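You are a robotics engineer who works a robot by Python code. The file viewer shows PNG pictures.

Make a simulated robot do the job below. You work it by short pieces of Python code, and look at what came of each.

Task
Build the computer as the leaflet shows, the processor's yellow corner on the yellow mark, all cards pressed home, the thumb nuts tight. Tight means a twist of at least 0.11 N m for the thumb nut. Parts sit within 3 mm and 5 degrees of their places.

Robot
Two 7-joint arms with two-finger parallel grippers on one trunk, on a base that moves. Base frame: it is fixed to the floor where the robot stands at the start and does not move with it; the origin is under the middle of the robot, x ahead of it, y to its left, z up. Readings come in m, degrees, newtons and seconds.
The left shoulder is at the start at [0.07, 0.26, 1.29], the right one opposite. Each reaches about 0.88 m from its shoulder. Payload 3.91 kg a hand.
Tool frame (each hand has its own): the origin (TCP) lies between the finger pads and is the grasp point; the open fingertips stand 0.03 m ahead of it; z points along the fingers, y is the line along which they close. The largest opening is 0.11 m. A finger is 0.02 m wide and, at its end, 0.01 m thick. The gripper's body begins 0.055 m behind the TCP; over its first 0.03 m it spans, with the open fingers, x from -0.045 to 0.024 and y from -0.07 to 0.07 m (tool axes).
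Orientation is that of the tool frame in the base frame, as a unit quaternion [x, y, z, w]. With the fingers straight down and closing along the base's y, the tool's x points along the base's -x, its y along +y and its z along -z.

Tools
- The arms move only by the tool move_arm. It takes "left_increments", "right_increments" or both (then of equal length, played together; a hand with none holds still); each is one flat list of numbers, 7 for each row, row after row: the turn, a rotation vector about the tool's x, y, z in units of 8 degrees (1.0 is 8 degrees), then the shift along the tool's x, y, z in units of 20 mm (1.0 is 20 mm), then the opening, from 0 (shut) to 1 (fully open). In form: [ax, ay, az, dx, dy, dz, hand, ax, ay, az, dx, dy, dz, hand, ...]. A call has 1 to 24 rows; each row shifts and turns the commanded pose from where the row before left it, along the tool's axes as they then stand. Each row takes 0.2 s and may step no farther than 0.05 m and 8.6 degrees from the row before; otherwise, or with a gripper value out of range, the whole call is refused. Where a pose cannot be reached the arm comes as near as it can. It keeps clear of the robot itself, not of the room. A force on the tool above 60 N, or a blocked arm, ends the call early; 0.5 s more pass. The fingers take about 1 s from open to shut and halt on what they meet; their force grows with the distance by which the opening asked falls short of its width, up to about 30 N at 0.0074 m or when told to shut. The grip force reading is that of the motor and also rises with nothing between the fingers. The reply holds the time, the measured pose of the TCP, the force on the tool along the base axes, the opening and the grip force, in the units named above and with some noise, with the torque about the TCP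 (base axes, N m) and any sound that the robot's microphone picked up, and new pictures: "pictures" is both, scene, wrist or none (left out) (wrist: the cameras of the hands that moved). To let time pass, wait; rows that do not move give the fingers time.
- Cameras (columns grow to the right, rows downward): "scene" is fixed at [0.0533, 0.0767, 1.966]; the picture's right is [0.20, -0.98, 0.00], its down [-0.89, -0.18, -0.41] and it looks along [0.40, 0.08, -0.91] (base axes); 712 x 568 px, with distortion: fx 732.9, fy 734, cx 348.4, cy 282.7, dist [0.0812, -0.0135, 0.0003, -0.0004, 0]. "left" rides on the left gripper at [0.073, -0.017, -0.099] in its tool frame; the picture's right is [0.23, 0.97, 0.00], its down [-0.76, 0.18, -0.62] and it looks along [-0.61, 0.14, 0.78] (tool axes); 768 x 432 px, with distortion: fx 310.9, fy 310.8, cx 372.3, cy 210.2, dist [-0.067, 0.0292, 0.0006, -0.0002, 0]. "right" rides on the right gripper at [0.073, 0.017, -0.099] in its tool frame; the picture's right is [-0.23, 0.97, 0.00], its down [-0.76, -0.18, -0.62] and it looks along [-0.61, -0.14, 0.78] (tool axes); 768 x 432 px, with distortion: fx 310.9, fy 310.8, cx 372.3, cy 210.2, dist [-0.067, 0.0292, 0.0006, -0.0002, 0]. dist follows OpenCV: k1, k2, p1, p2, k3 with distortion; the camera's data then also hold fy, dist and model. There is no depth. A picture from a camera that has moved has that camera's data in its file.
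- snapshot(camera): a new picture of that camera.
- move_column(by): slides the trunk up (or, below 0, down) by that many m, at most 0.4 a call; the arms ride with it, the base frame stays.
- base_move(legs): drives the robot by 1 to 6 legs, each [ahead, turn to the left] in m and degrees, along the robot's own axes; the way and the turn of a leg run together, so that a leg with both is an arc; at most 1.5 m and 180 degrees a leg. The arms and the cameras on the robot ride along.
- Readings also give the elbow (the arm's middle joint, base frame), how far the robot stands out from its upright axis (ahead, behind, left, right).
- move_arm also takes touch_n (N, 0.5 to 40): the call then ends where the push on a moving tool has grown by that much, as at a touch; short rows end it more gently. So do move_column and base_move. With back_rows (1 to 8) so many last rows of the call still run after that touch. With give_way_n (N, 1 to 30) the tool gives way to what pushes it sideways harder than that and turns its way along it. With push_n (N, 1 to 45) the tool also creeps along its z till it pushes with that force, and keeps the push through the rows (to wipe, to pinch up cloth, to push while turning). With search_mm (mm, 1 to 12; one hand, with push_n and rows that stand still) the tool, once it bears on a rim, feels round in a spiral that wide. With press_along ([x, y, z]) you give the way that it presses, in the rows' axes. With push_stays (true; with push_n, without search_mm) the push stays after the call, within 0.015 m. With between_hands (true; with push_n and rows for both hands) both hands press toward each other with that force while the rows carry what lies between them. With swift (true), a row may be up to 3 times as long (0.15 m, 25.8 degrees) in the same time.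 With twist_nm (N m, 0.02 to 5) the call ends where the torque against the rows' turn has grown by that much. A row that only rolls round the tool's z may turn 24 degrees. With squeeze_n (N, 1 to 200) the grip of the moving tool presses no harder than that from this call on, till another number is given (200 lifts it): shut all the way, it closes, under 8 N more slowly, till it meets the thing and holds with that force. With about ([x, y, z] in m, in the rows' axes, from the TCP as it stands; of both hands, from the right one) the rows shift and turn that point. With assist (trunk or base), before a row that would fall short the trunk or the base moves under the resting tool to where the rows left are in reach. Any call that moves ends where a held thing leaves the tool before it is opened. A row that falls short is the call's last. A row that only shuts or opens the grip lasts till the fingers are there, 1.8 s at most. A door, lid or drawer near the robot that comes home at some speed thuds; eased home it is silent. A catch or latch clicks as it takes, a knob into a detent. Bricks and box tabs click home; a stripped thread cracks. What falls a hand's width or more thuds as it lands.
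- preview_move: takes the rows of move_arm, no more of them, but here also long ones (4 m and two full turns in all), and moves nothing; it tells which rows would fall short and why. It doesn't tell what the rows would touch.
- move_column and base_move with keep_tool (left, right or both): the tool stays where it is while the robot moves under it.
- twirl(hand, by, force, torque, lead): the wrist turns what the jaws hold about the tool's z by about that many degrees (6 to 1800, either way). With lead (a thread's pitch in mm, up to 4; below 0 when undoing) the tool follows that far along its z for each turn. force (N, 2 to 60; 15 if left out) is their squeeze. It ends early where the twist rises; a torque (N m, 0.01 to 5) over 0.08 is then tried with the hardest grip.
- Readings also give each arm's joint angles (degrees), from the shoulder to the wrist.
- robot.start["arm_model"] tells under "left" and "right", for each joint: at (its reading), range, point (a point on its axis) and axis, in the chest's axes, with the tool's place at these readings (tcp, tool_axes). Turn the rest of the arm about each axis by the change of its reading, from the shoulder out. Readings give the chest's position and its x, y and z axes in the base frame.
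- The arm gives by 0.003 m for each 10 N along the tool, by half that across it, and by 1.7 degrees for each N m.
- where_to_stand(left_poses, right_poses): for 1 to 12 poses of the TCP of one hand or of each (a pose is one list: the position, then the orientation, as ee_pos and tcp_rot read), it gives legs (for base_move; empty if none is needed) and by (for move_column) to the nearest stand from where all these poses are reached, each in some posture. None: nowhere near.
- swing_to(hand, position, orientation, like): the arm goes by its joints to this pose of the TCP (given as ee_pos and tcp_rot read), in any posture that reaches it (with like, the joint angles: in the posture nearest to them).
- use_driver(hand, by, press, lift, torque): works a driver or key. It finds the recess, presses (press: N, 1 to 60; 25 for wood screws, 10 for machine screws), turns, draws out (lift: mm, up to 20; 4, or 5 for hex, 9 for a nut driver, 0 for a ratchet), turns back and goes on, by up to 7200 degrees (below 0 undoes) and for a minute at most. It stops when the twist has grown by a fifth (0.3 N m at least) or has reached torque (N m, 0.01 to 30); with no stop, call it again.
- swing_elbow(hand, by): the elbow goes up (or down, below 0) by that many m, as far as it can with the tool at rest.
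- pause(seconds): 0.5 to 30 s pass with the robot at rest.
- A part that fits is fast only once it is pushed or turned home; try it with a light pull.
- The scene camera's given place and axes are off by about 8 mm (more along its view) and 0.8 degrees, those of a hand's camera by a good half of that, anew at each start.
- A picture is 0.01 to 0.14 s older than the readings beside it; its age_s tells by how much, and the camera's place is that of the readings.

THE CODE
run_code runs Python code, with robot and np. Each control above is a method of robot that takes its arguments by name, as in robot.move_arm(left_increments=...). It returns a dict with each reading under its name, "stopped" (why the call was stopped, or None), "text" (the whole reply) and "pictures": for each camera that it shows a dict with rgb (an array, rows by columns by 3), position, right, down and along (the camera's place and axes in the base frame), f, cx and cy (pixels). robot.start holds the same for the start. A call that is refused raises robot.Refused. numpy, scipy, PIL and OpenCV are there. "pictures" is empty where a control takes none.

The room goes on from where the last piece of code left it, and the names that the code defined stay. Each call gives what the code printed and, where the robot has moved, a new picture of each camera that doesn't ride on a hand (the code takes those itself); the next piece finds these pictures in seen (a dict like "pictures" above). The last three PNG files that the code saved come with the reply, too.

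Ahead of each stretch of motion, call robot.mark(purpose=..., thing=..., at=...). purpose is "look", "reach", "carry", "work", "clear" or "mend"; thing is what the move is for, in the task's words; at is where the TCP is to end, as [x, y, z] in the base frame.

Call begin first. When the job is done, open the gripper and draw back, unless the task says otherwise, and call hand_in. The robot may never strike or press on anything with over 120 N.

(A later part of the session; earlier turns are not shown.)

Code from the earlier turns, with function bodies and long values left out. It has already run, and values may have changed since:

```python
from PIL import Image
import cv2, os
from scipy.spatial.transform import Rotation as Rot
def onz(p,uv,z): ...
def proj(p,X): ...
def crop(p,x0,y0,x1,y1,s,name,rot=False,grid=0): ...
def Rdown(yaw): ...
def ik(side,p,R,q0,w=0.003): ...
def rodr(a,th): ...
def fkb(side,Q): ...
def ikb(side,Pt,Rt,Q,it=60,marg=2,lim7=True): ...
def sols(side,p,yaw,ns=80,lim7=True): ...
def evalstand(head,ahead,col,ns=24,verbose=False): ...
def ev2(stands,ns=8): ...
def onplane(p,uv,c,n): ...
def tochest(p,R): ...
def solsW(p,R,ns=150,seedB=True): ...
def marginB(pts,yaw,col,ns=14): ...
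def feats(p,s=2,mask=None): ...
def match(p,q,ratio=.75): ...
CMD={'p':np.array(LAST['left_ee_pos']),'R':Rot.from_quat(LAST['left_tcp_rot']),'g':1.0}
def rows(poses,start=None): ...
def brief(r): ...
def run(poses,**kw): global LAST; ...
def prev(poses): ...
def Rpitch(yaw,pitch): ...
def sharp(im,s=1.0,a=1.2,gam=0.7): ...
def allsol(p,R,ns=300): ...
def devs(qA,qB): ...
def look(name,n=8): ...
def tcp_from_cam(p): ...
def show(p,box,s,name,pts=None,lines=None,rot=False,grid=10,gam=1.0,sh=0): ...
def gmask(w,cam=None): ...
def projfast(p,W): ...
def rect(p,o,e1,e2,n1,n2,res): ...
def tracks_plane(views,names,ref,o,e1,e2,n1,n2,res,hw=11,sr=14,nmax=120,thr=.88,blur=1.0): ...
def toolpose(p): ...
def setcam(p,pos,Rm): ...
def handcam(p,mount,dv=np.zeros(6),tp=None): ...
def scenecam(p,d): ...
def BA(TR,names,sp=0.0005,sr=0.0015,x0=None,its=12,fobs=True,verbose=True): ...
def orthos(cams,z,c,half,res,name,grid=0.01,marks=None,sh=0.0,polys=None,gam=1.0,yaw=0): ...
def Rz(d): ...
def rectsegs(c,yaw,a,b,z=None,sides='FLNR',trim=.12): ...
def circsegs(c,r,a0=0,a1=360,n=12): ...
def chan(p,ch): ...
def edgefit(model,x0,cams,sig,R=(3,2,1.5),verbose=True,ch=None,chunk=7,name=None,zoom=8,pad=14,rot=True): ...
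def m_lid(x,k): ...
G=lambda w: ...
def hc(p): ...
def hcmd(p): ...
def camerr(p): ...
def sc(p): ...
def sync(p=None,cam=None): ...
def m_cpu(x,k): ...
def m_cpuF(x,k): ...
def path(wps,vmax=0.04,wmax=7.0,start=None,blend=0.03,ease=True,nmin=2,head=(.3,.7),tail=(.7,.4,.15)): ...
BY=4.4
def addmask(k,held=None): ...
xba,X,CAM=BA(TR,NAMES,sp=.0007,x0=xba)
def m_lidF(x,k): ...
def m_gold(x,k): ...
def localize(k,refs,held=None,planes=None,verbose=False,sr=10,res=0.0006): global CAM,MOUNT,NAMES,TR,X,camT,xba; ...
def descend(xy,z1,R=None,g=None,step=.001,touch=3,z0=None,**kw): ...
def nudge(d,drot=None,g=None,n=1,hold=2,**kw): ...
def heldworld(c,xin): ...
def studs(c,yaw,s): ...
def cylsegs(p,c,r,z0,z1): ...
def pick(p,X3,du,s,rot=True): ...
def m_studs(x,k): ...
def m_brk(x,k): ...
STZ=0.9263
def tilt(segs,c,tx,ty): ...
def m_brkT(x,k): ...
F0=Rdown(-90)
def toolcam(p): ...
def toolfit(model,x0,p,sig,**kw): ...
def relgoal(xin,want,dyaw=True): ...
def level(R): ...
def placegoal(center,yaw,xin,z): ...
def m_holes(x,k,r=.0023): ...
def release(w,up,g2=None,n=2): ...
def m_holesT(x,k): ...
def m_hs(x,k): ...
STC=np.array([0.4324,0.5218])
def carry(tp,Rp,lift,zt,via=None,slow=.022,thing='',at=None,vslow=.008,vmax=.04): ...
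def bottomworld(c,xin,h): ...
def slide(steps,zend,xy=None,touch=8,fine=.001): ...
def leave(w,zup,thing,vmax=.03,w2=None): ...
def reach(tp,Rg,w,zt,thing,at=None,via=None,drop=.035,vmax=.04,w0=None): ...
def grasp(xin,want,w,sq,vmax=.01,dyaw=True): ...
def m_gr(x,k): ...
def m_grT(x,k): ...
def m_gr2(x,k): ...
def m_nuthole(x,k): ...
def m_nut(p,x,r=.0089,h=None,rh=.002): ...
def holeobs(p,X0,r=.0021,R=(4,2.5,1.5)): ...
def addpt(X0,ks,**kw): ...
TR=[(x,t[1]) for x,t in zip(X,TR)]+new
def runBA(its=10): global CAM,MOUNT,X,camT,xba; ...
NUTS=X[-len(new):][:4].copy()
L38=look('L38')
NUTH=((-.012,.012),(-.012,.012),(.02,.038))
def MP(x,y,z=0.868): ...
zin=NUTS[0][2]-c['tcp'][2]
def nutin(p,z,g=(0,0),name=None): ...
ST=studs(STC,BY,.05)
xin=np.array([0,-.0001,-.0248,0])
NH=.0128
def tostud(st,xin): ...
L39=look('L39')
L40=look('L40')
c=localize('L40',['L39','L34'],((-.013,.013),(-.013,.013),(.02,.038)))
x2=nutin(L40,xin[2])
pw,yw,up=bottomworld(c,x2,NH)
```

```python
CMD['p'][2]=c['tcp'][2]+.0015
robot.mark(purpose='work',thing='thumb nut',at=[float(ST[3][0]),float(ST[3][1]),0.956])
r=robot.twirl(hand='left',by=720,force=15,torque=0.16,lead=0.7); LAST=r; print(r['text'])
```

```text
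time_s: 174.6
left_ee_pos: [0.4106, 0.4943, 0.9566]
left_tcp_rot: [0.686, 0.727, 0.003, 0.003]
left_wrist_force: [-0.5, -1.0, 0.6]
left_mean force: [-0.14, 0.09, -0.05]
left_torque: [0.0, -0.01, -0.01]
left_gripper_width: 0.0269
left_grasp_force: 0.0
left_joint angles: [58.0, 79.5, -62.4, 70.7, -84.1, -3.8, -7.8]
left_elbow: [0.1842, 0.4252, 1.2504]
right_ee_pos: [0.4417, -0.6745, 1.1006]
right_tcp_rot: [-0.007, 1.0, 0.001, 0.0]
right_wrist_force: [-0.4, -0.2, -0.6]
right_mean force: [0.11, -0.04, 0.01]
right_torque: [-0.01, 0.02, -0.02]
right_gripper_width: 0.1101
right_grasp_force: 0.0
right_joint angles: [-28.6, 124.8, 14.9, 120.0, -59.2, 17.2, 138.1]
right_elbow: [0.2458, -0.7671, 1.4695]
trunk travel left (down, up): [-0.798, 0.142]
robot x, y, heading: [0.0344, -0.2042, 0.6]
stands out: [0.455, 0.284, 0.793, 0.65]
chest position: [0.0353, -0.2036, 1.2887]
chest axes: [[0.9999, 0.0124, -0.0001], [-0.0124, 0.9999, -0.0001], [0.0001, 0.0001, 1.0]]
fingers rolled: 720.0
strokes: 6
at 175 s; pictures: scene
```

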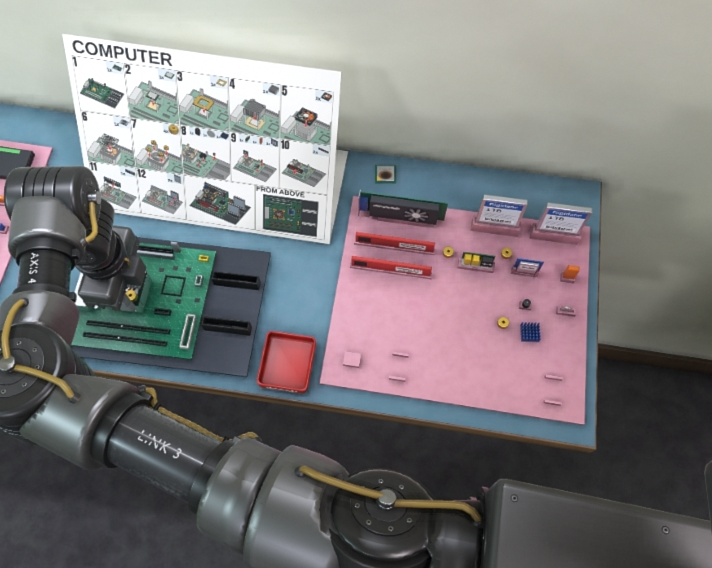

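```python
def resync():
    CMD.update(p=np.array(LAST['left_ee_pos']),R=Rot.from_quat(LAST['left_tcp_rot']),g=G(LAST['left_gripper_width']))
oldcmd=dict(CMD); resync()
L41=look('L41'); c=localize('L41',['L40','L39','L34'],((-.013,.013),(-.013,.013),(.02,.038)))
def nutz(c,st,z0=.932,name=None):
    q=dict(c); q.pop('occ',None)
    x=edgefit(lambda x,k:m_nut(q,x,.0089),[st[0],st[1],z0],[q],[.001,.00001,.003],R=(3,2,1.2),name=name,zoom=12,pad=20); return x
print('before',end=' '); nutz(CAM['L40'],ST[3],.9337); print('now',end=' '); nutz(c,ST[3],.9325,'a.png')
print((c['Rt']*F0.inv()).as_rotvec(degrees=True),oldcmd['p'])
```

```text
L41 63 tracks; tcp [0.4092 0.4953 0.9574] err to cmd [-1.37  0.98  0.78] [ 0.06  0.21 -0.03] mount [ 3.34  0.06 -4.07]
before fit [0.4097 0.495  0.9334] sd [0.0001 0.     0.0001] n 12 med px 0.24
now fit [0.4096 0.495  0.932 ] sd [0.0001 0.     0.0001] n 14 med px 0.40
[ 0.0667 -0.2815  3.292 ] [0.4093 0.4949 0.9602]
at 175 s; pictures: a.png
```

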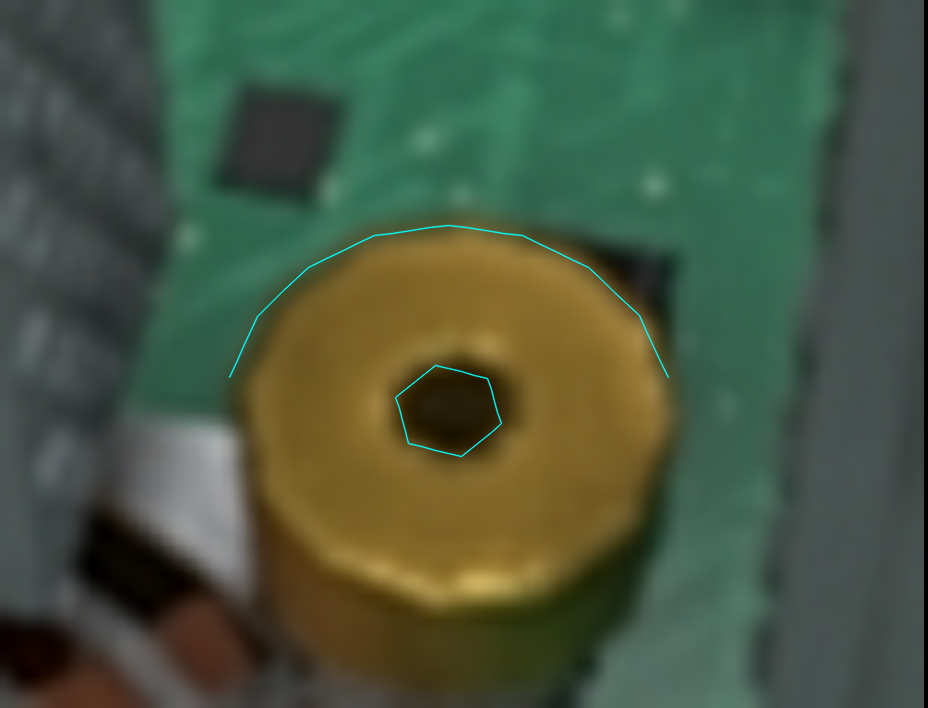

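```python
r=robot.twirl(hand='left',by=1080,force=15,torque=0.16,lead=0.7); LAST=r; print(r['text'])
resync()
L42=look('L42'); c=localize('L42',['L41','L40','L39'],((-.013,.013),(-.013,.013),(.02,.038)))
nutz(c,ST[3],.931,'a.png'); print((c['Rt']*F0.inv()).as_rotvec(degrees=True))
```

```text
time_s: 246.9
left_ee_pos: [0.4123, 0.4933, 0.9542]
left_tcp_rot: [1.0, 0.029, 0.0, 0.001]
left_wrist_force: [0.0, 0.7, 0.0]
left_mean force: [-0.23, -0.11, 0.1]
left_torque: [0.03, 0.03, 0.02]
left_gripper_width: 0.027
left_grasp_force: 0.2
left_joint angles: [57.2, 78.8, -61.3, 69.5, -84.6, -4.3, -98.6]
left_elbow: [0.1873, 0.4237, 1.2469]
right_ee_pos: [0.4417, -0.6744, 1.1006]
right_tcp_rot: [-0.007, 1.0, 0.001, 0.0]
right_wrist_force: [0.3, 0.1, 0.2]
right_mean force: [-0.12, 0.01, -0.2]
right_torque: [0.0, 0.02, 0.0]
right_gripper_width: 0.1101
right_grasp_force: 0.1
right_joint angles: [-28.6, 124.8, 14.9, 120.0, -59.2, 17.2, 138.1]
right_elbow: [0.2458, -0.7671, 1.4695]
trunk travel left (down, up): [-0.798, 0.142]
robot x, y, heading: [0.0344, -0.2042, 0.6]
stands out: [0.485, 0.284, 0.75, 0.65]
chest position: [0.0353, -0.2035, 1.2887]
chest axes: [[0.9999, 0.0124, -0.0001], [-0.0124, 0.9999, -0.0001], [0.0001, 0.0001, 1.0]]
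fingers rolled: 987.0
strokes: 9
stopped: the twist at the wrist rose to the torque asked for
L42 0 tracks; tcp [0.4113 0.495  0.9547] err to cmd [-1.01  1.73  0.53] [-0.05 -0.18 -0.1 ] mount [ 3.34  0.05 -4.09]
fit [0.4103 0.495  0.9314] sd [0.0003 0.     0.0004] n 14 med px 0.27
[  0.0052  -0.2725 -86.7742]
at 247 s; pictures: scene, a.png
```

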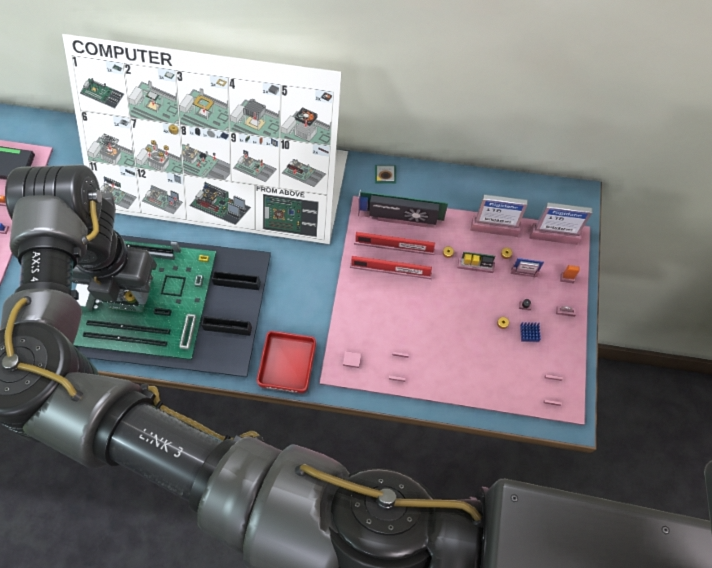

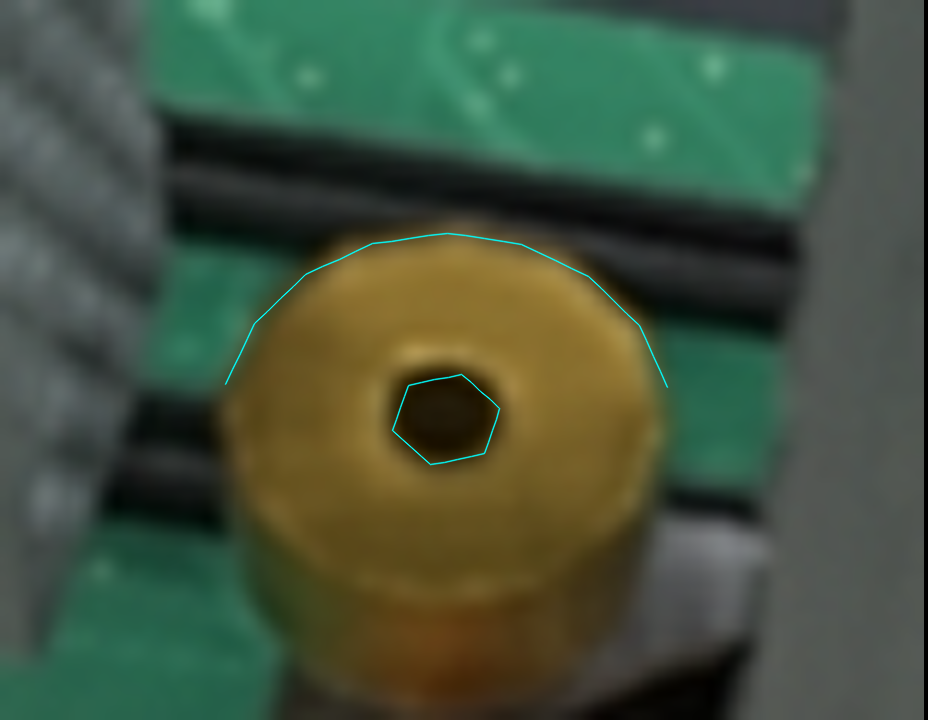

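```python
def fetchnut(i,key):
    p0=CMD['p'].copy(); Rg=Rdown(-90+BY); tp=np.r_[NUTS[i][:2],.908]-np.array([-.0003,-.0005,.001])
    d=tp[:2]-p0[:2]; d/=np.linalg.norm(d)
    W=[(np.r_[p0[:2],.982],level(CMD['R']),G(.028)),(np.r_[p0[:2]+d*.04,.988],None,G(.03)),(np.r_[tp[:2]-d*.06,.96],Rg,G(.03)),(tp+[0,0,.028],Rg,G(.03)),(tp,Rg,G(.03))]
    ps=path(W,blend=.015,wmax=8); r=prev(ps)
    if 'every row' not in r['text']: return None
    robot.mark(purpose='reach',thing='thumb nut',at=[float(NUTS[i][0]),float(NUTS[i][1]),.891])
    run(ps); p=look(key); camerr(p); addmask(key); return p
p=fetchnut(1,'L43')
if p is not None:
    zin=NUTS[1][2]-(toolpose(p)[0][2]+LAST['left_ee_pos'][2]-.001)/2
    xin=nutin(p,zin,name='b.png'); crop(p,100,0,668,300,2.5,'a.png',rot=True)
```

```text
19 rows: every row is in reach
t 251.1 pos [ 0.5075 -0.0769  0.9087] err mm [-0.3  3.3  1.7] rot err [ 0.15  0.33 -0.19] F [0.1, -0.1, 0.4] T [-0.03, -0.01, -0.01] w 0.0298 gf 0.0
   q [88.6, 15.0, -112.8, 101.1, -67.7, -5.5, 88.8] chest z 1.2889 stopped: None
   | left joints allow a turn about the tool's z of: [270.0, -80.0]
cam-derived tcp err mm [-0.58  2.91  1.9 ] rot [ 0.42  0.21 -0.17]
fit [ 0.0007  0.0002 -0.0413] sd [0.0002 0.0002 0.    ] n 4 med px 0.32
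at 251 s; pictures: scene, b.png, a.png
```

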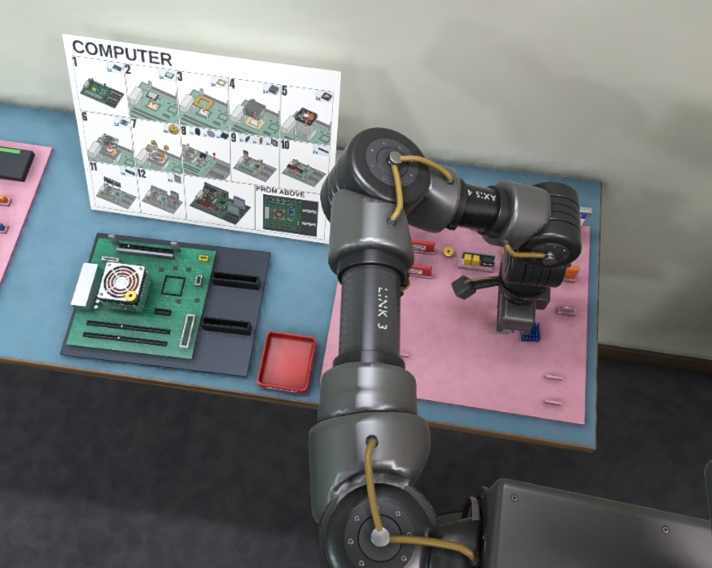

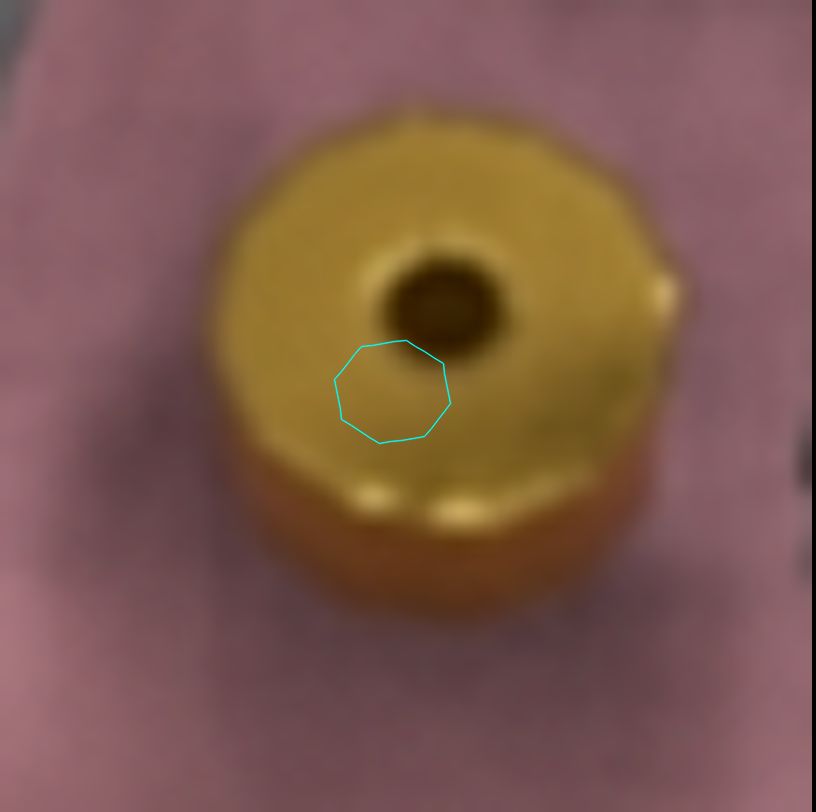

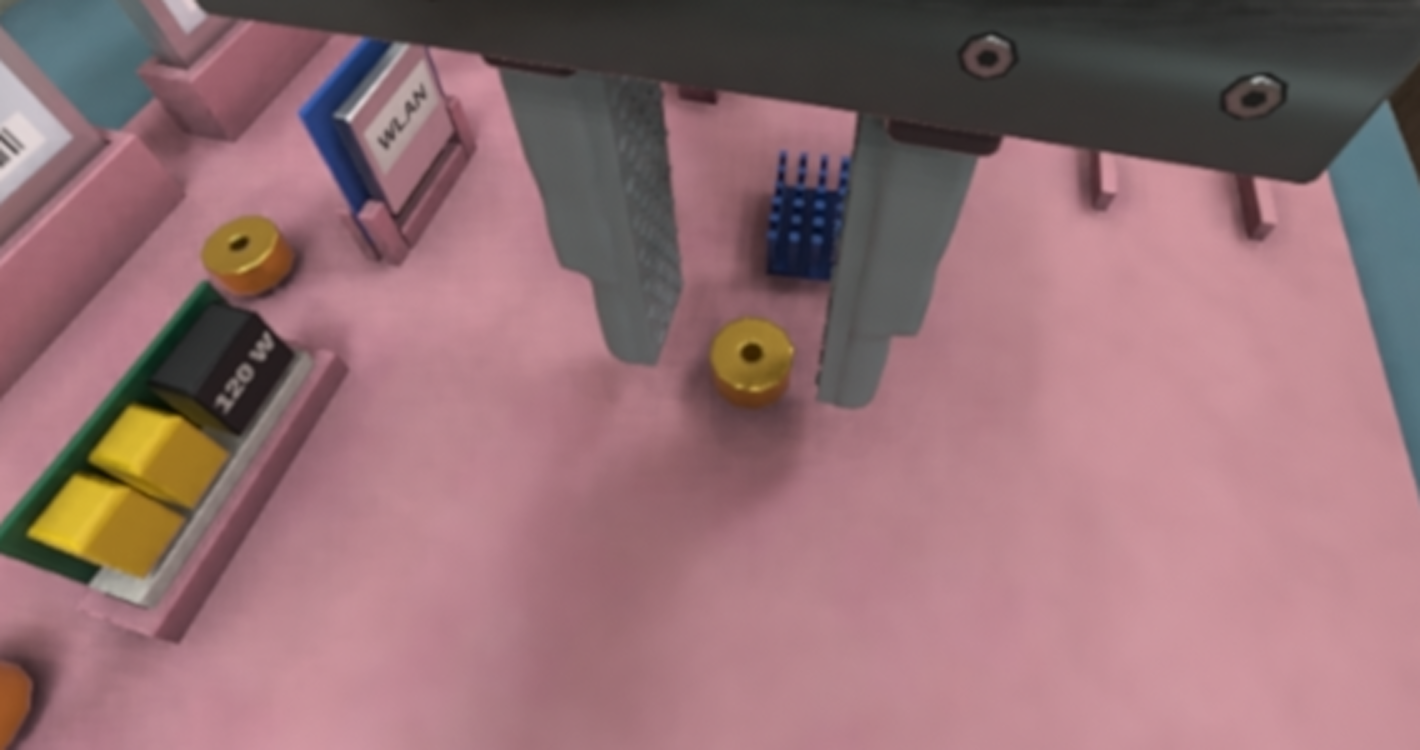

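```python
def nutin(p,z,name=None):
    q=toolcam(p); q.pop('occ',None)
    u=proj(q,[0,0,z]); f=cv2.GaussianBlur(p['rgb'].astype(np.float32),(0,0),1.5); Y=f[...,0]+f[...,1]-2*f[...,2]
    ring=np.zeros((31,31),np.float32); cv2.circle(ring,(15,15),11,1,5); ring/=ring.sum()
    sc_=cv2.filter2D(Y,-1,ring)+ (cv2.filter2D(f.sum(2),-1,ring)-f.sum(2))
    x0,y0=int(u[0]),int(u[1]); s=sc_[y0-18:y0+19,x0-18:x0+19]; i,j=np.unravel_index(s.argmax(),s.shape); g=onz(q,[x0-18+j,y0-18+i],z)
    return np.r_[edgefit(lambda x,k:circsegs(x[:3],.0021,n=8),[g[0],g[1],z],[q],[.003,.003,.00001],R=(2,1.5,1.2),name=name,zoom=14,pad=25),0]
new=[]; CAM['L43']=hc(p)
c=localize('L43',['L23','L28','L37'],NUTH,planes=MP(.55,-.06,.866),res=.0005,sr=12)
q=dict(c); q.pop('occ',None)
for i in (1,3):
    u=holeobs(q,NUTS[i]); j=int(np.argmin(np.linalg.norm(X-NUTS[i],axis=1))); TR[j][1]['L43']=u; print(i,j,u,proj(q,NUTS[i]))
TR=[(x,t[1]) for x,t in zip(X,TR)]; runBA(8); c=CAM['L43']
NI=[int(np.argmin(np.linalg.norm(X-n,axis=1))) for n in NUTS]; NUTS=X[NI].copy(); print(NUTS)
sync(p,cam=c)
xin=nutin(p,NUTS[1][2]-c['tcp'][2],name='b.png')
r=grasp(xin,[0,0,-.0238],.027,20,vmax=.006,dyaw=False)
L44=look('L44'); c=localize('L44',['L43'],NUTH,planes=MP(.55,-.06,.868),res=.0005,sr=12)
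xin=nutin(L44,NUTS[1][2]-c['tcp'][2],name='a.png')
```

```text
L43 26 tracks; tcp [ 0.5066 -0.0772  0.909 ] err to cmd [-1.12  3.02  1.97] [ 0.4   0.2  -0.18] mount [ 3.36  0.05 -4.12]
1 967 [366.7572 158.3388] [368.6766 158.5913]
3 969 [571.6582 201.8667] [572.1832 201.8837]
[[ 0.5455  0.0169  0.8675]
 [ 0.5073 -0.0807  0.8673]
 [ 0.6153  0.0247  0.8676]
 [ 0.6323 -0.0709  0.8679]]
sync shift mm [-0.26  3.11  2.06] [ 0.41  0.2  -0.18]
fit [-0.0003 -0.0039 -0.0418] sd [0.0001 0.0001 0.    ] n 8 med px 0.25
t 254.1 pos [ 0.5053 -0.0839  0.8902] err mm [-2.1 -3.  -0.9] rot err [-0.47 -0.34 -0.01] F [0.7, -0.6, 0.4] T [-0.02, 0.0, 0.01] w 0.016 gf 17.2
   q [87.1, 14.2, -114.2, 100.2, -65.5, -7.4, 88.6] chest z 1.287 stopped: None
   | left joints allow a turn about the tool's z of: [270.0, -90.0]
L44 49 tracks; tcp [ 0.5047 -0.083   0.8909] err to cmd [-2.69 -2.09 -0.23] [-0.28 -0.36 -0.05] mount [ 3.37  0.11 -4.14]
fit [ 0.0002  0.0013 -0.0235] sd [0.0001 0.0001 0.    ] n 8 med px 0.24
at 254 s; pictures: scene, b.png, a.png
```

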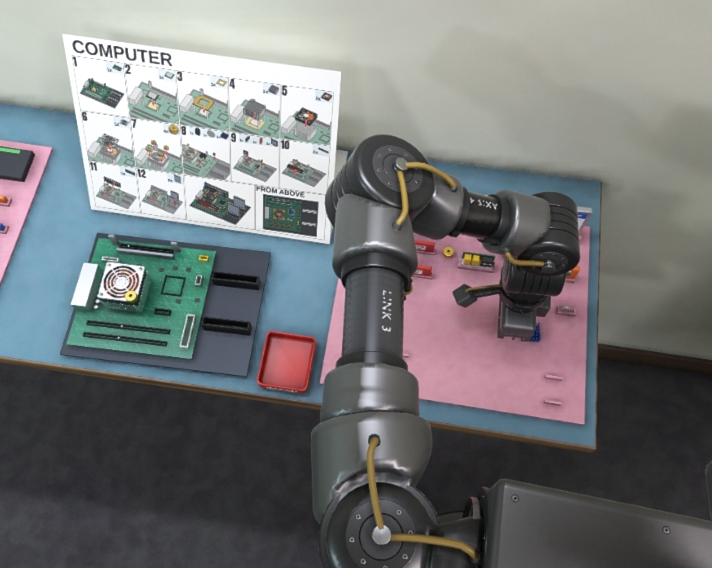

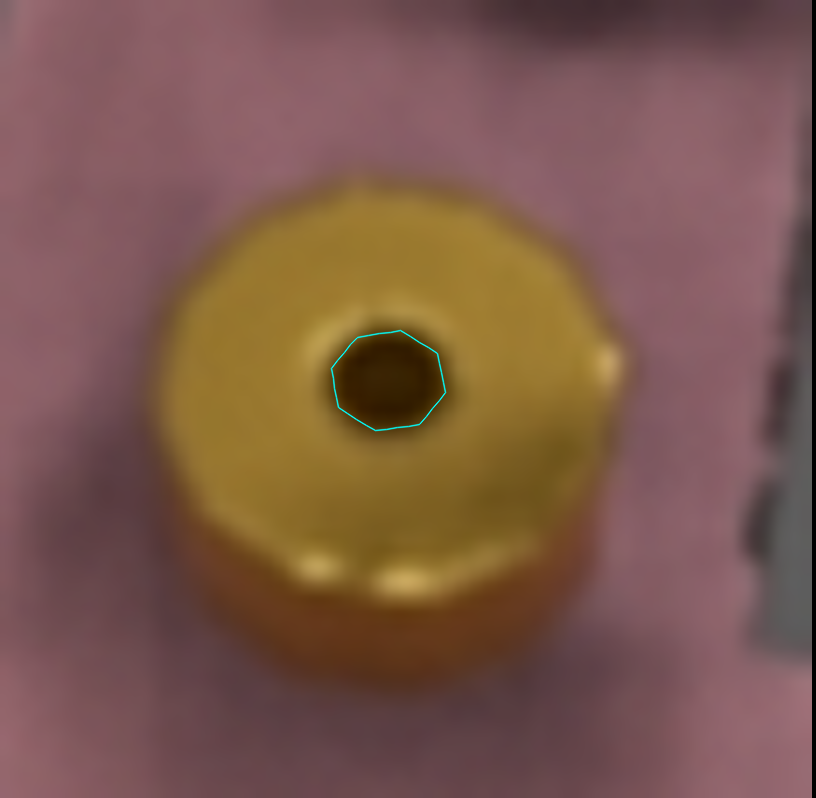

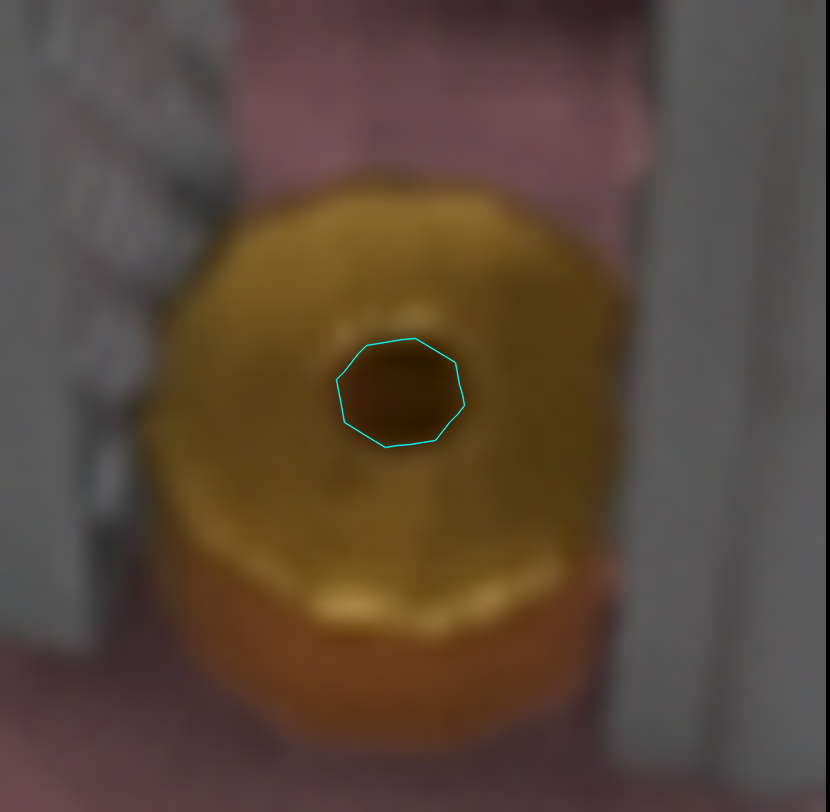

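```python
sync(L44,cam=c)
def carry(tp,Rp,lift,zt,via=None,slow=.022,thing='',at=None,vslow=.008,vmax=.04,hold=2):
    p0=CMD['p'].copy(); g=CMD['g']
    top=np.r_[tp[:2],zt]; d=tp[:2]-p0[:2]; d/=np.linalg.norm(d)
    W=[(p0+[0,0,lift],None,g)]+(via or [])+[(np.r_[tp[:2]-d*.03,zt],Rp,g),(tp+[0,0,min(slow,zt-tp[2]-.001)],Rp,g)]
    ps=path(W,blend=.02,tail=(.6,.3),vmax=vmax)
    ps+=path([(tp,Rp,g)],vmax=vslow,start=dict(p=ps[-1][0],R=Rp,g=g),head=(1,),tail=(.6,.25)); ps+=[ps[-1]]*hold
    if len(ps)>24 and vmax<.048: return carry(tp,Rp,lift,zt,via,slow,thing,at,vslow*1.1,min(vmax*1.1,.048),hold)
    r=prev(ps)
    if 'every row' not in r['text']: return None
    robot.mark(purpose='carry',thing=thing,at=[float(v) for v in (at if at is not None else tp)])
    return run(ps)
NH=.012
def tostud(st,xin,err):
    tp,Rp=placegoal(st,BY,xin,STZ+NH-xin[2]+.002); tp=tp-err; p0=CMD['p']
    return carry(tp,Rp,.055,0.99,via=[((p0[0]-.01,p0[1]+.1,0.98),None,0)],thing='thumb nut',at=[st[0],st[1],0.957])
r=tostud(ST[0],xin,np.array([0,0,-.003]))
L45=look('L45'); c=localize('L45',['L36','L34','L39'],((-.05,.013),(-.06,.013),(.02,.06)))
x2=nutin(L45,xin[2]); pw,yw,up=bottomworld(c,x2,NH); print(pw,'off mm',(pw[:2]-ST[0])*1000,'lean',np.degrees(up[:2]))
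show(L45,(245,90,450,255),7,'a.png',rot=True,sh=1.5,gam=.7,pts=proj(c,[np.r_[s,STZ] for s in ST]));
```

```text
sync shift mm [-2.69 -2.09 -0.23] [-0.28 -0.36 -0.05]
24 rows: every row is in reach
t 259.0 pos [0.4556 0.5473 0.9651] err mm [ 0.3 -0.1 -1.7] rot err [ 0.08 -0.08  0.06] F [0.4, 0.1, -0.3] T [0.04, 0.02, 0.0] w 0.016 gf 17.9
   q [96.7, 66.1, -125.8, 45.8, -69.6, 22.3, -13.3] chest z 1.2889 stopped: None
   | left joints allow a turn about the tool's z of: [160.0, -200.0]
L45 22 tracks; tcp [0.4549 0.5484 0.9648] err to cmd [-0.41  1.06 -2.  ] [ 0.16 -0.06  0.1 ] mount [ 3.38  0.11 -4.13]
fit [ 0.0001  0.0013 -0.0235] sd [0.0001 0.0001 0.    ] n 8 med px 0.41
[0.4549 0.5499 0.9293] off mm [-0.4924  1.2153] lean [-0.0597 -0.1577]
at 259 s; pictures: scene, a.png
```

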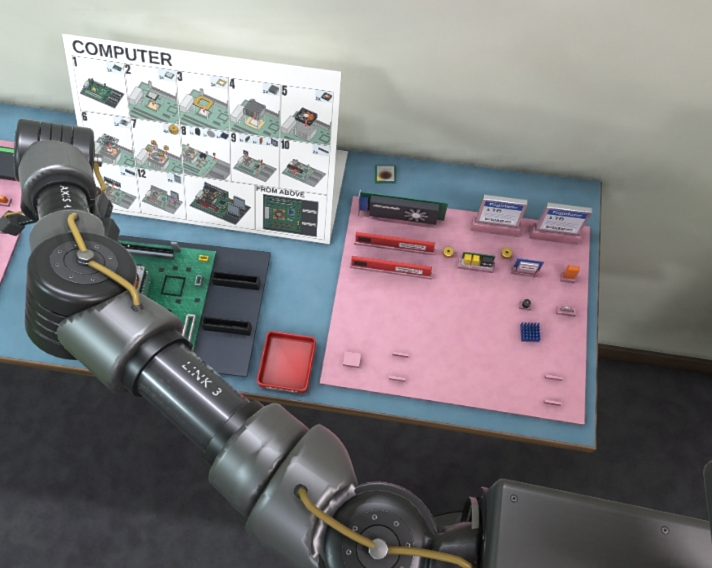

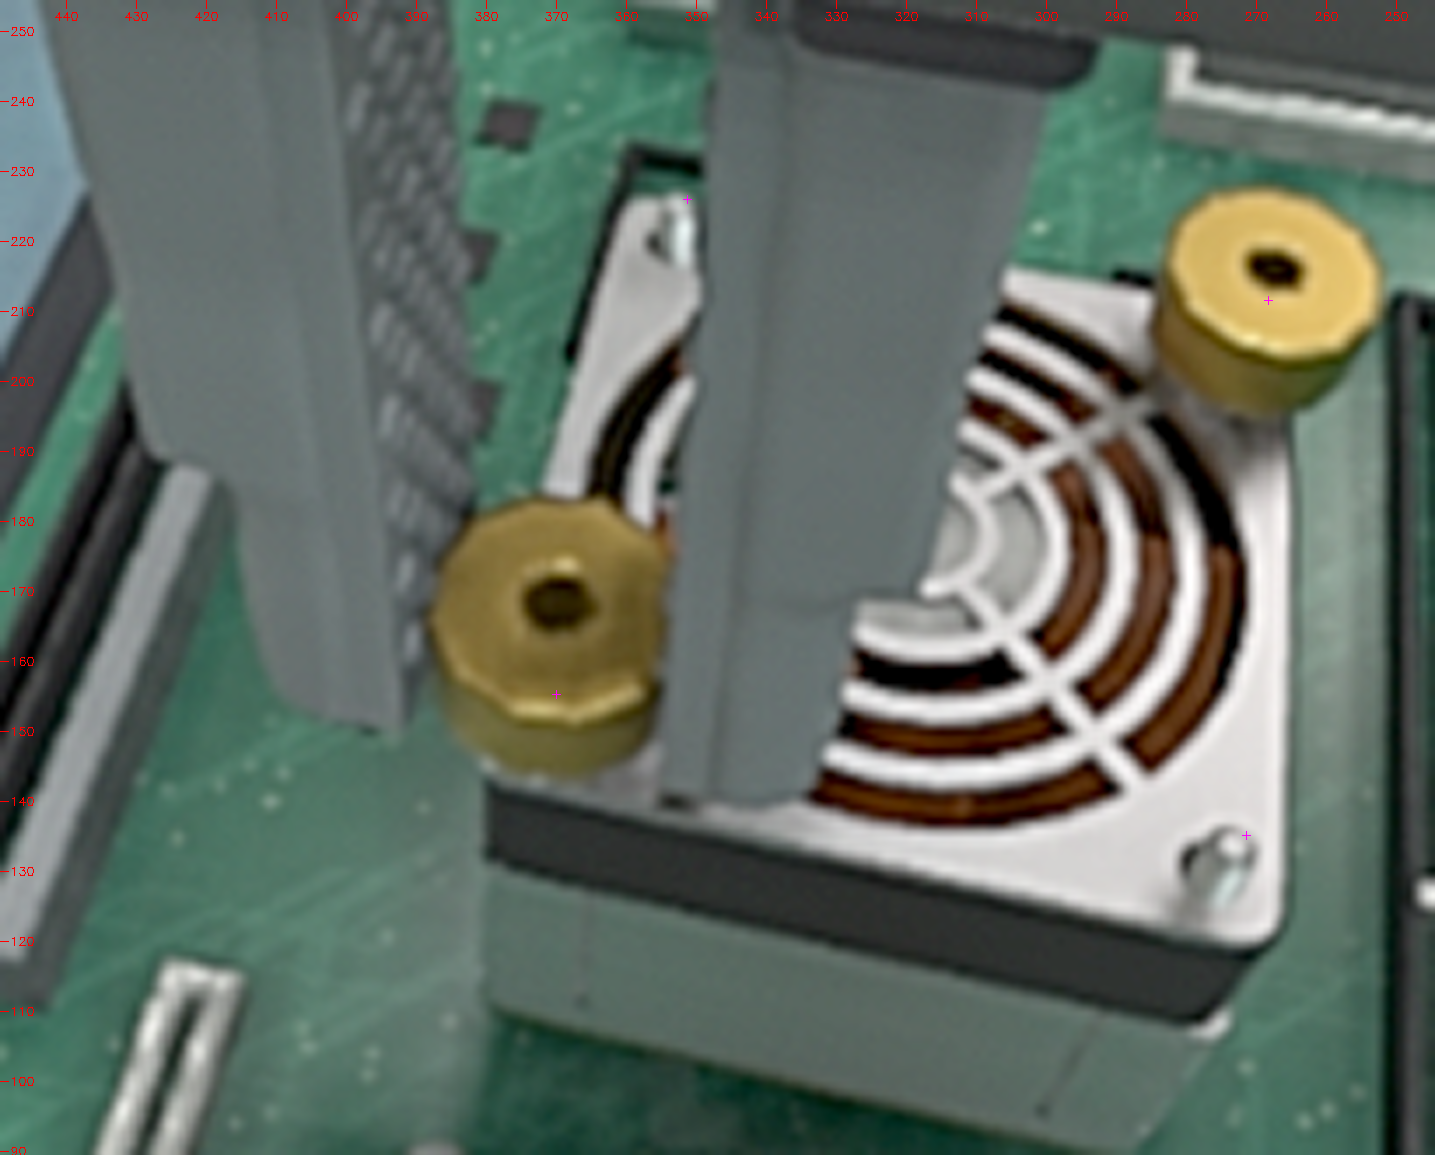

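```python
def showtracks(k,name):
    c=CAM[k]; im=show(c,(60,0,700,290),2.3,None,rot=True,grid=0)
    for x,t in zip(X,TR):
        if k in t[1]:
            u=t[1][k]; e=proj(c,x)-u; P=(int((700-u[0])*2.3),int((290-u[1])*2.3))
            cv2.circle(im,P,3,(255,0,255),1); cv2.putText(im,'%.0f/%.1f/%d'%(x[2]*1000-800,np.linalg.norm(e),len(t[1])),(P[0]+4,P[1]),0,.4,(255,255,0),1)
    Image.fromarray(im).save(name)
showtracks('L45','a.png')
ims=[]
for k in ('L45','L39','L36','L31'):
    ims.append(np.vstack([show(CAM[k],(int(u[0])-12,int(u[1])-16,int(u[0])+12,int(u[1])+10),14,None,u,rot=True,sh=1.5,grid=0) for u in proj(CAM[k],[np.r_[ST[i],STZ] for i in (1,2)])]))
Image.fromarray(np.hstack(ims)).save('b.png')
```

```text
at 259 s; pictures: a.png, b.png
```

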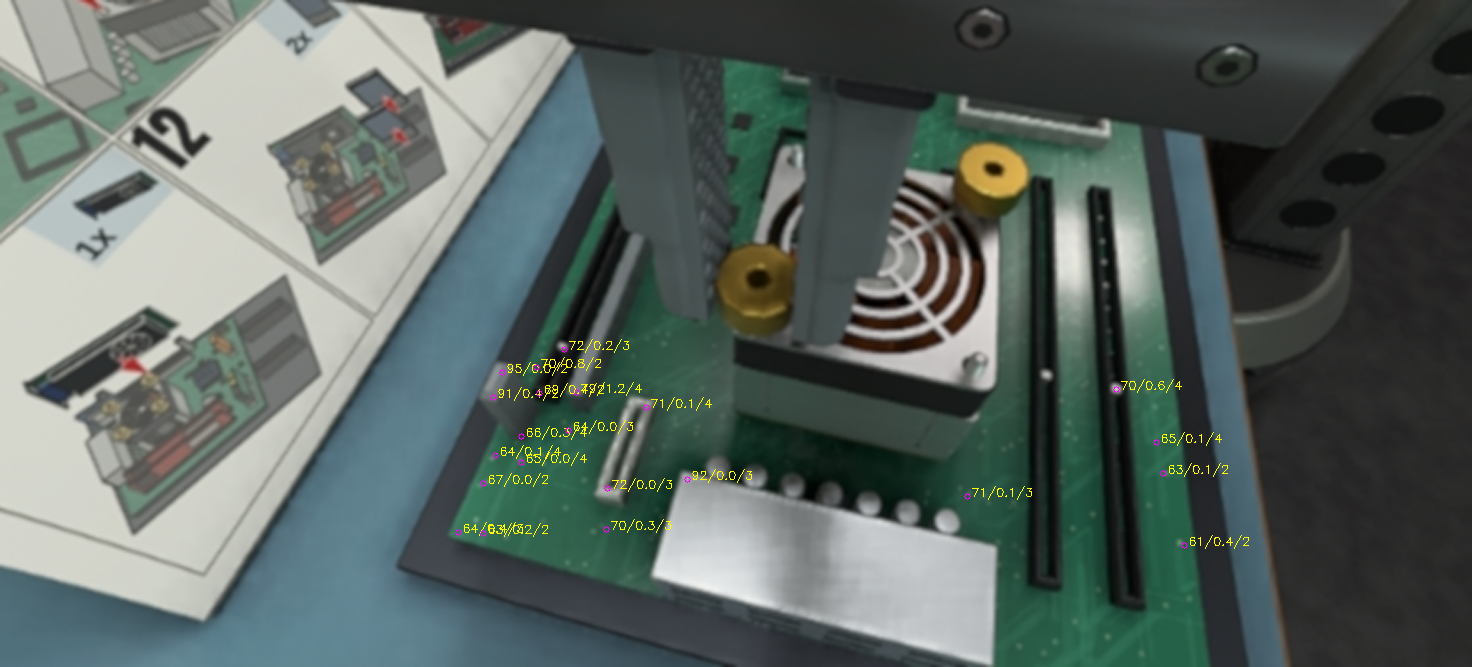

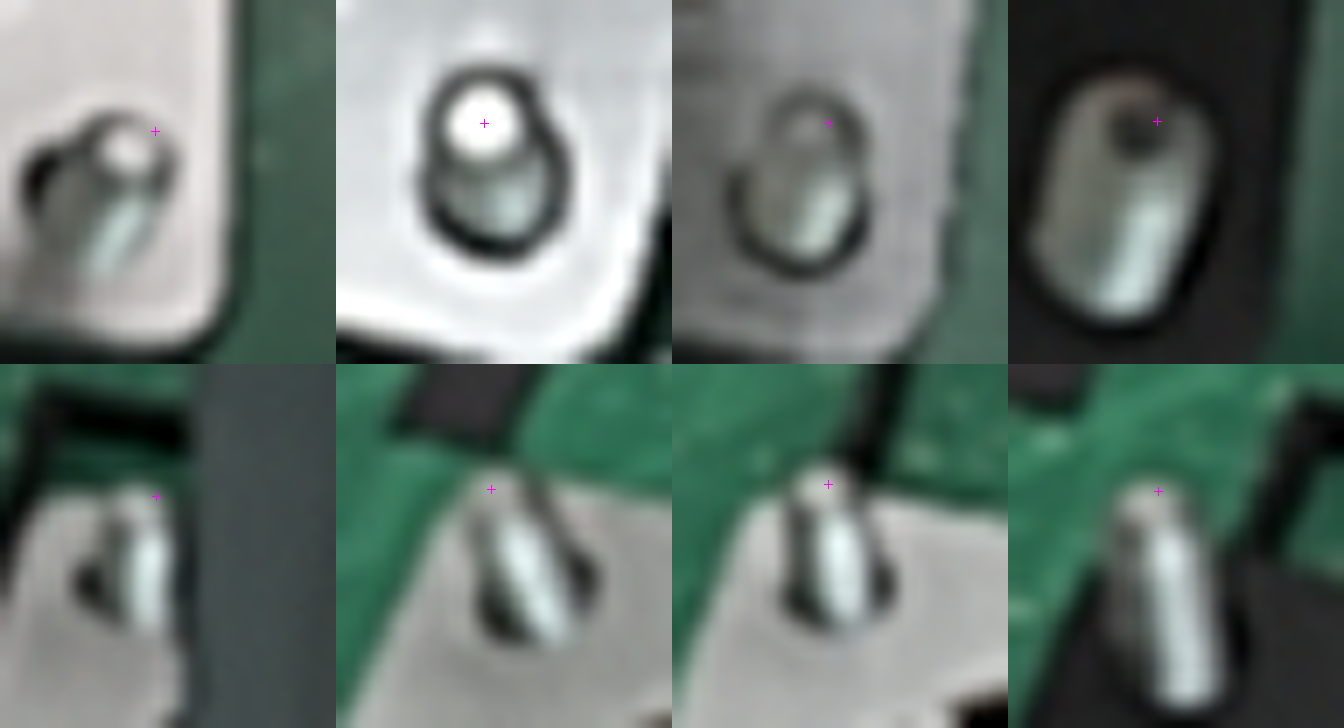

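```python
STOBS={i:{} for i in range(4)}
for k,a,b in [('L45',(-29,17),(-20,6)),('L39',(0,-1),(11,3)),('L36',(-16,3),(-6,-2)),('L31',(-19,8),(-9,7))]:
    STOBS[1][k]=pick(CAM[k],np.r_[ST[1],STZ],a,14); STOBS[2][k]=pick(CAM[k],np.r_[ST[2],STZ],b,14)
ks=['L36','L31','L27','L21','L20']; ims=[]
for k in ks:
    ims.append(np.vstack([show(CAM[k],(int(u[0])-10,int(u[1])-11,int(u[0])+10,int(u[1])+7),14,None,u,rot=True,sh=1.5,grid=0) for u in proj(CAM[k],[np.r_[s,STZ] for s in ST])]))
Image.fromarray(np.hstack(ims)).save('b.png')
```

```text
at 259 s; pictures: b.png
```

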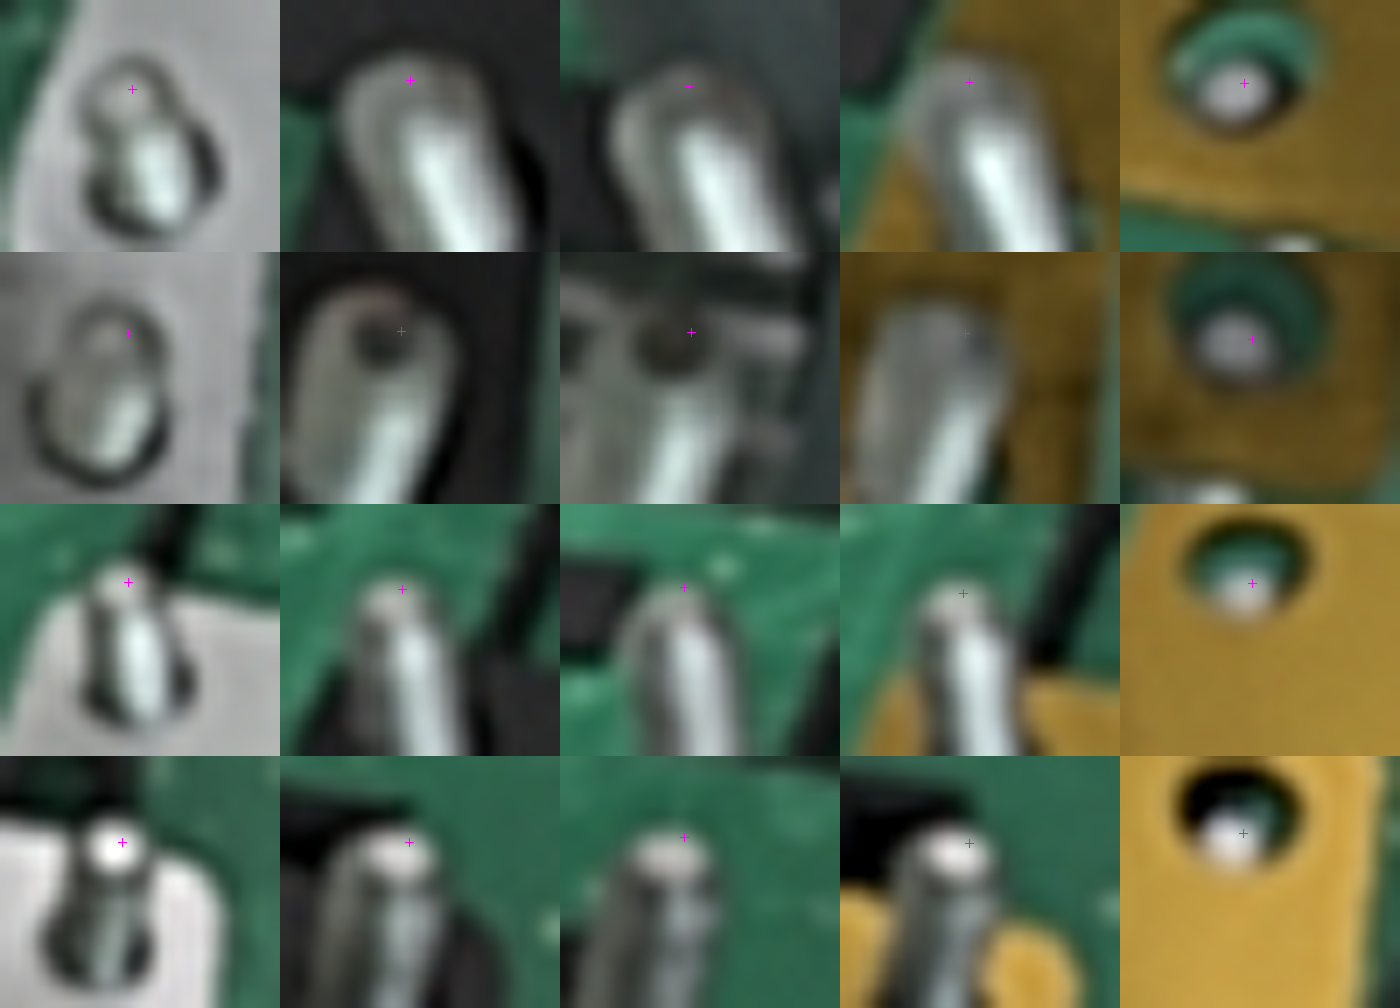

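```python
pk={0:dict(L36=(-4,4),L31=(3,8),L27=(2,8),L21=(-2,8),L20=(-10,8)),1:dict(L27=(-19,9),L21=(-15,8),L20=(-17,3)),2:dict(L27=(-8,14),L21=(-8,10),L20=(-8,10)),3:dict(L36=(-7,4),L31=(-10,12),L27=(-12,17),L21=(-10,11),L20=(-12,10))}
for i in pk:
    for k,d in pk[i].items(): STOBS[i][k]=pick(CAM[k],np.r_[ST[i],STZ],d,14)
SI=list(range(len(TR),len(TR)+4))
TR=[(x,t[1]) for x,t in zip(X,TR)]+[(np.r_[ST[i],.9258],STOBS[i]) for i in range(4)]
runBA(10)
for i in range(4): print(X[SI[i]],((X[SI[i]][:2]-ST[i])*1000).round(2),{k:float(np.linalg.norm(proj(CAM[k],X[SI[i]])-u).round(1)) for k,u in STOBS[i].items()})
def studsnow():
    c=X[SI].mean(0); return studs(c,BY,.05),c[2]
ST,STZ=studsnow(); c=CAM['L45']
pw,yw,up=bottomworld(c,x2,NH); print(c['tcp'],pw,'off mm',(pw[:2]-ST[0])*1000)
d=ST[0]-pw[:2]
r=slide([.0002,.0007,.0008,.0008],CMD['p'][2]-.012,xy=CMD['p'][:2]+d*.8,touch=4,fine=.0007)
L46=look('L46'); c=localize('L46',['L45','L34'],((-.013,.013),(-.013,.013),(.02,.038)))
ST,STZ=studsnow()
x2=nutin(L46,xin[2]); pw,yw,up=bottomworld(c,x2,NH); print(pw,'off mm',(pw[:2]-ST[0])*1000,'tool axis off',(c['tcp'][:2]-ST[0])*1000)
```

```text
[0.4557 0.5485 0.9254] [ 0.27 -0.15] {'L36': 0.1, 'L31': 0.3, 'L27': 0.1, 'L21': 0.1, 'L20': 0.6}
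[0.4059 0.5446 0.925 ] [ 0.38 -0.24] {'L45': 0.7, 'L39': 0.2, 'L36': 0.1, 'L31': 0.1, 'L27': 0.1, 'L21': 0.1, 'L20': 0.1}
[0.4602 0.4977 0.9244] [ 0.95 -1.11] {'L45': 0.1, 'L39': 0.6, 'L36': 0.3, 'L31': 0.1, 'L27': 0.0, 'L21': 0.2, 'L20': 0.4}
[0.4096 0.494  0.9245] [ 0.25 -0.93] {'L36': 0.1, 'L31': 0.0, 'L27': 0.0, 'L21': 0.0, 'L20': 0.2}
[0.4548 0.5483 0.9649] [0.4548 0.5497 0.9293] off mm [-1.081   1.7048]
17 rows
t 262.4 pos [0.4553 0.5455 0.9568] err mm [-0.9 -0.5  1.6] rot err [ 0.01 -0.16  0.06] F [3.4, 0.4, -1.5] T [0.0, -0.04, 0.03] w 0.016 gf 17.7
   q [95.3, 66.1, -125.2, 46.2, -68.5, 22.1, -12.6] chest z 1.2877 stopped: stopped in row 14 (left hand): the force on the tool changed by as much as was asked; the commanded pose now lies on the row's line, as far along as the tool got
   | left joints allow a turn about the tool's z of: [170.0, -200.0]
   | stopped in row 14 (left hand): the force on the tool changed by as much as was asked; the commanded pose now lies on the row's line, as far along as the tool got
L46 42 tracks; tcp [0.4559 0.5469 0.9567] err to cmd [-0.26  0.88 -0.09] [ 0.22 -0.09  0.07] mount [ 3.38  0.12 -4.1 ]
fit [ 0.0002  0.0015 -0.0235] sd [0.0001 0.0001 0.    ] n 8 med px 0.40
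[0.456  0.5486 0.9212] off mm [0.1876 0.4481] tool axis off [ 0.0741 -1.222 ]
at 262 s; pictures: scene
```

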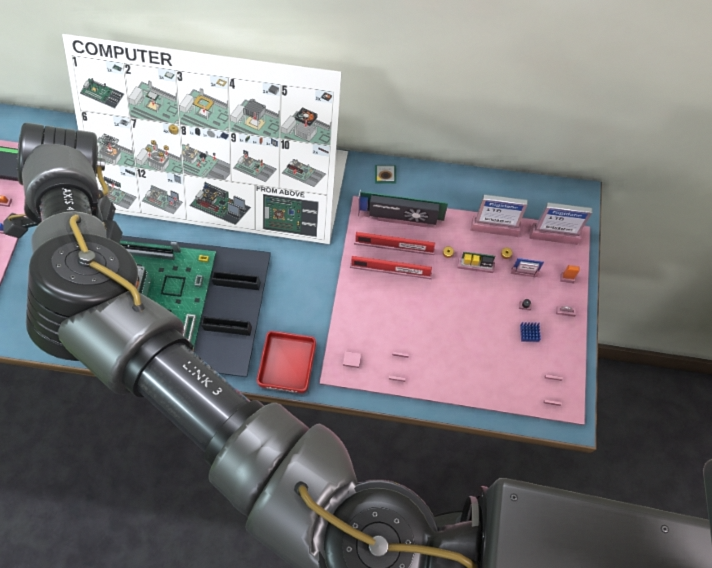

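```python
robot.mark(purpose='work',thing='thumb nut',at=[float(ST[0][0]),float(ST[0][1]),0.954])
p0=CMD['p'].copy(); p0[2]=c['tcp'][2]+.002; CMD['p']=p0.copy(); p1=p0+[.0002,.0013,0]
run([(p0,CMD['R'],G(.022)),(p1,CMD['R'],G(.023)),(p1,CMD['R'],G(.023))])
def tw(by):
    global LAST
    r=robot.twirl(hand='left',by=by,force=15,torque=0.16,lead=0.7); LAST=r
    known=('right_','trunk','robot x','stands','chest a','left_elbow','left_grasp')
    print('\n'.join(l for l in r['text'].split('\n') if not l.startswith(known))); resync(); return r
r=tw(1800)
```

```text
t 264.2 pos [0.4551 0.5485 0.9575] err mm [-1.3  1.2 -1.2] rot err [ 0.08 -0.08  0.06] F [-0.6, 0.7, -0.2] T [0.02, -0.05, -0.01] w 0.023 gf 0.0
   q [95.1, 66.0, -125.3, 45.5, -68.5, 22.5, -12.9] chest z 1.2876 stopped: None
   | left joints allow a turn about the tool's z of: [170.0, -200.0]
time_s: 329.4
left_ee_pos: [0.4559, 0.5482, 0.9543]
left_tcp_rot: [0.883, -0.469, 0.0, -0.007]
left_wrist_force: [-0.2, 0.9, -0.2]
left_mean force: [-0.08, -0.09, 0.06]
left_torque: [0.01, 0.01, 0.02]
left_gripper_width: 0.0261
left_joint angles: [91.7, 66.4, -118.0, 44.2, -70.9, 18.4, -165.8]
chest position: [0.0362, -0.2027, 1.2876]
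fingers rolled: 1230.0
strokes: 8
at 329 s; pictures: scene
```

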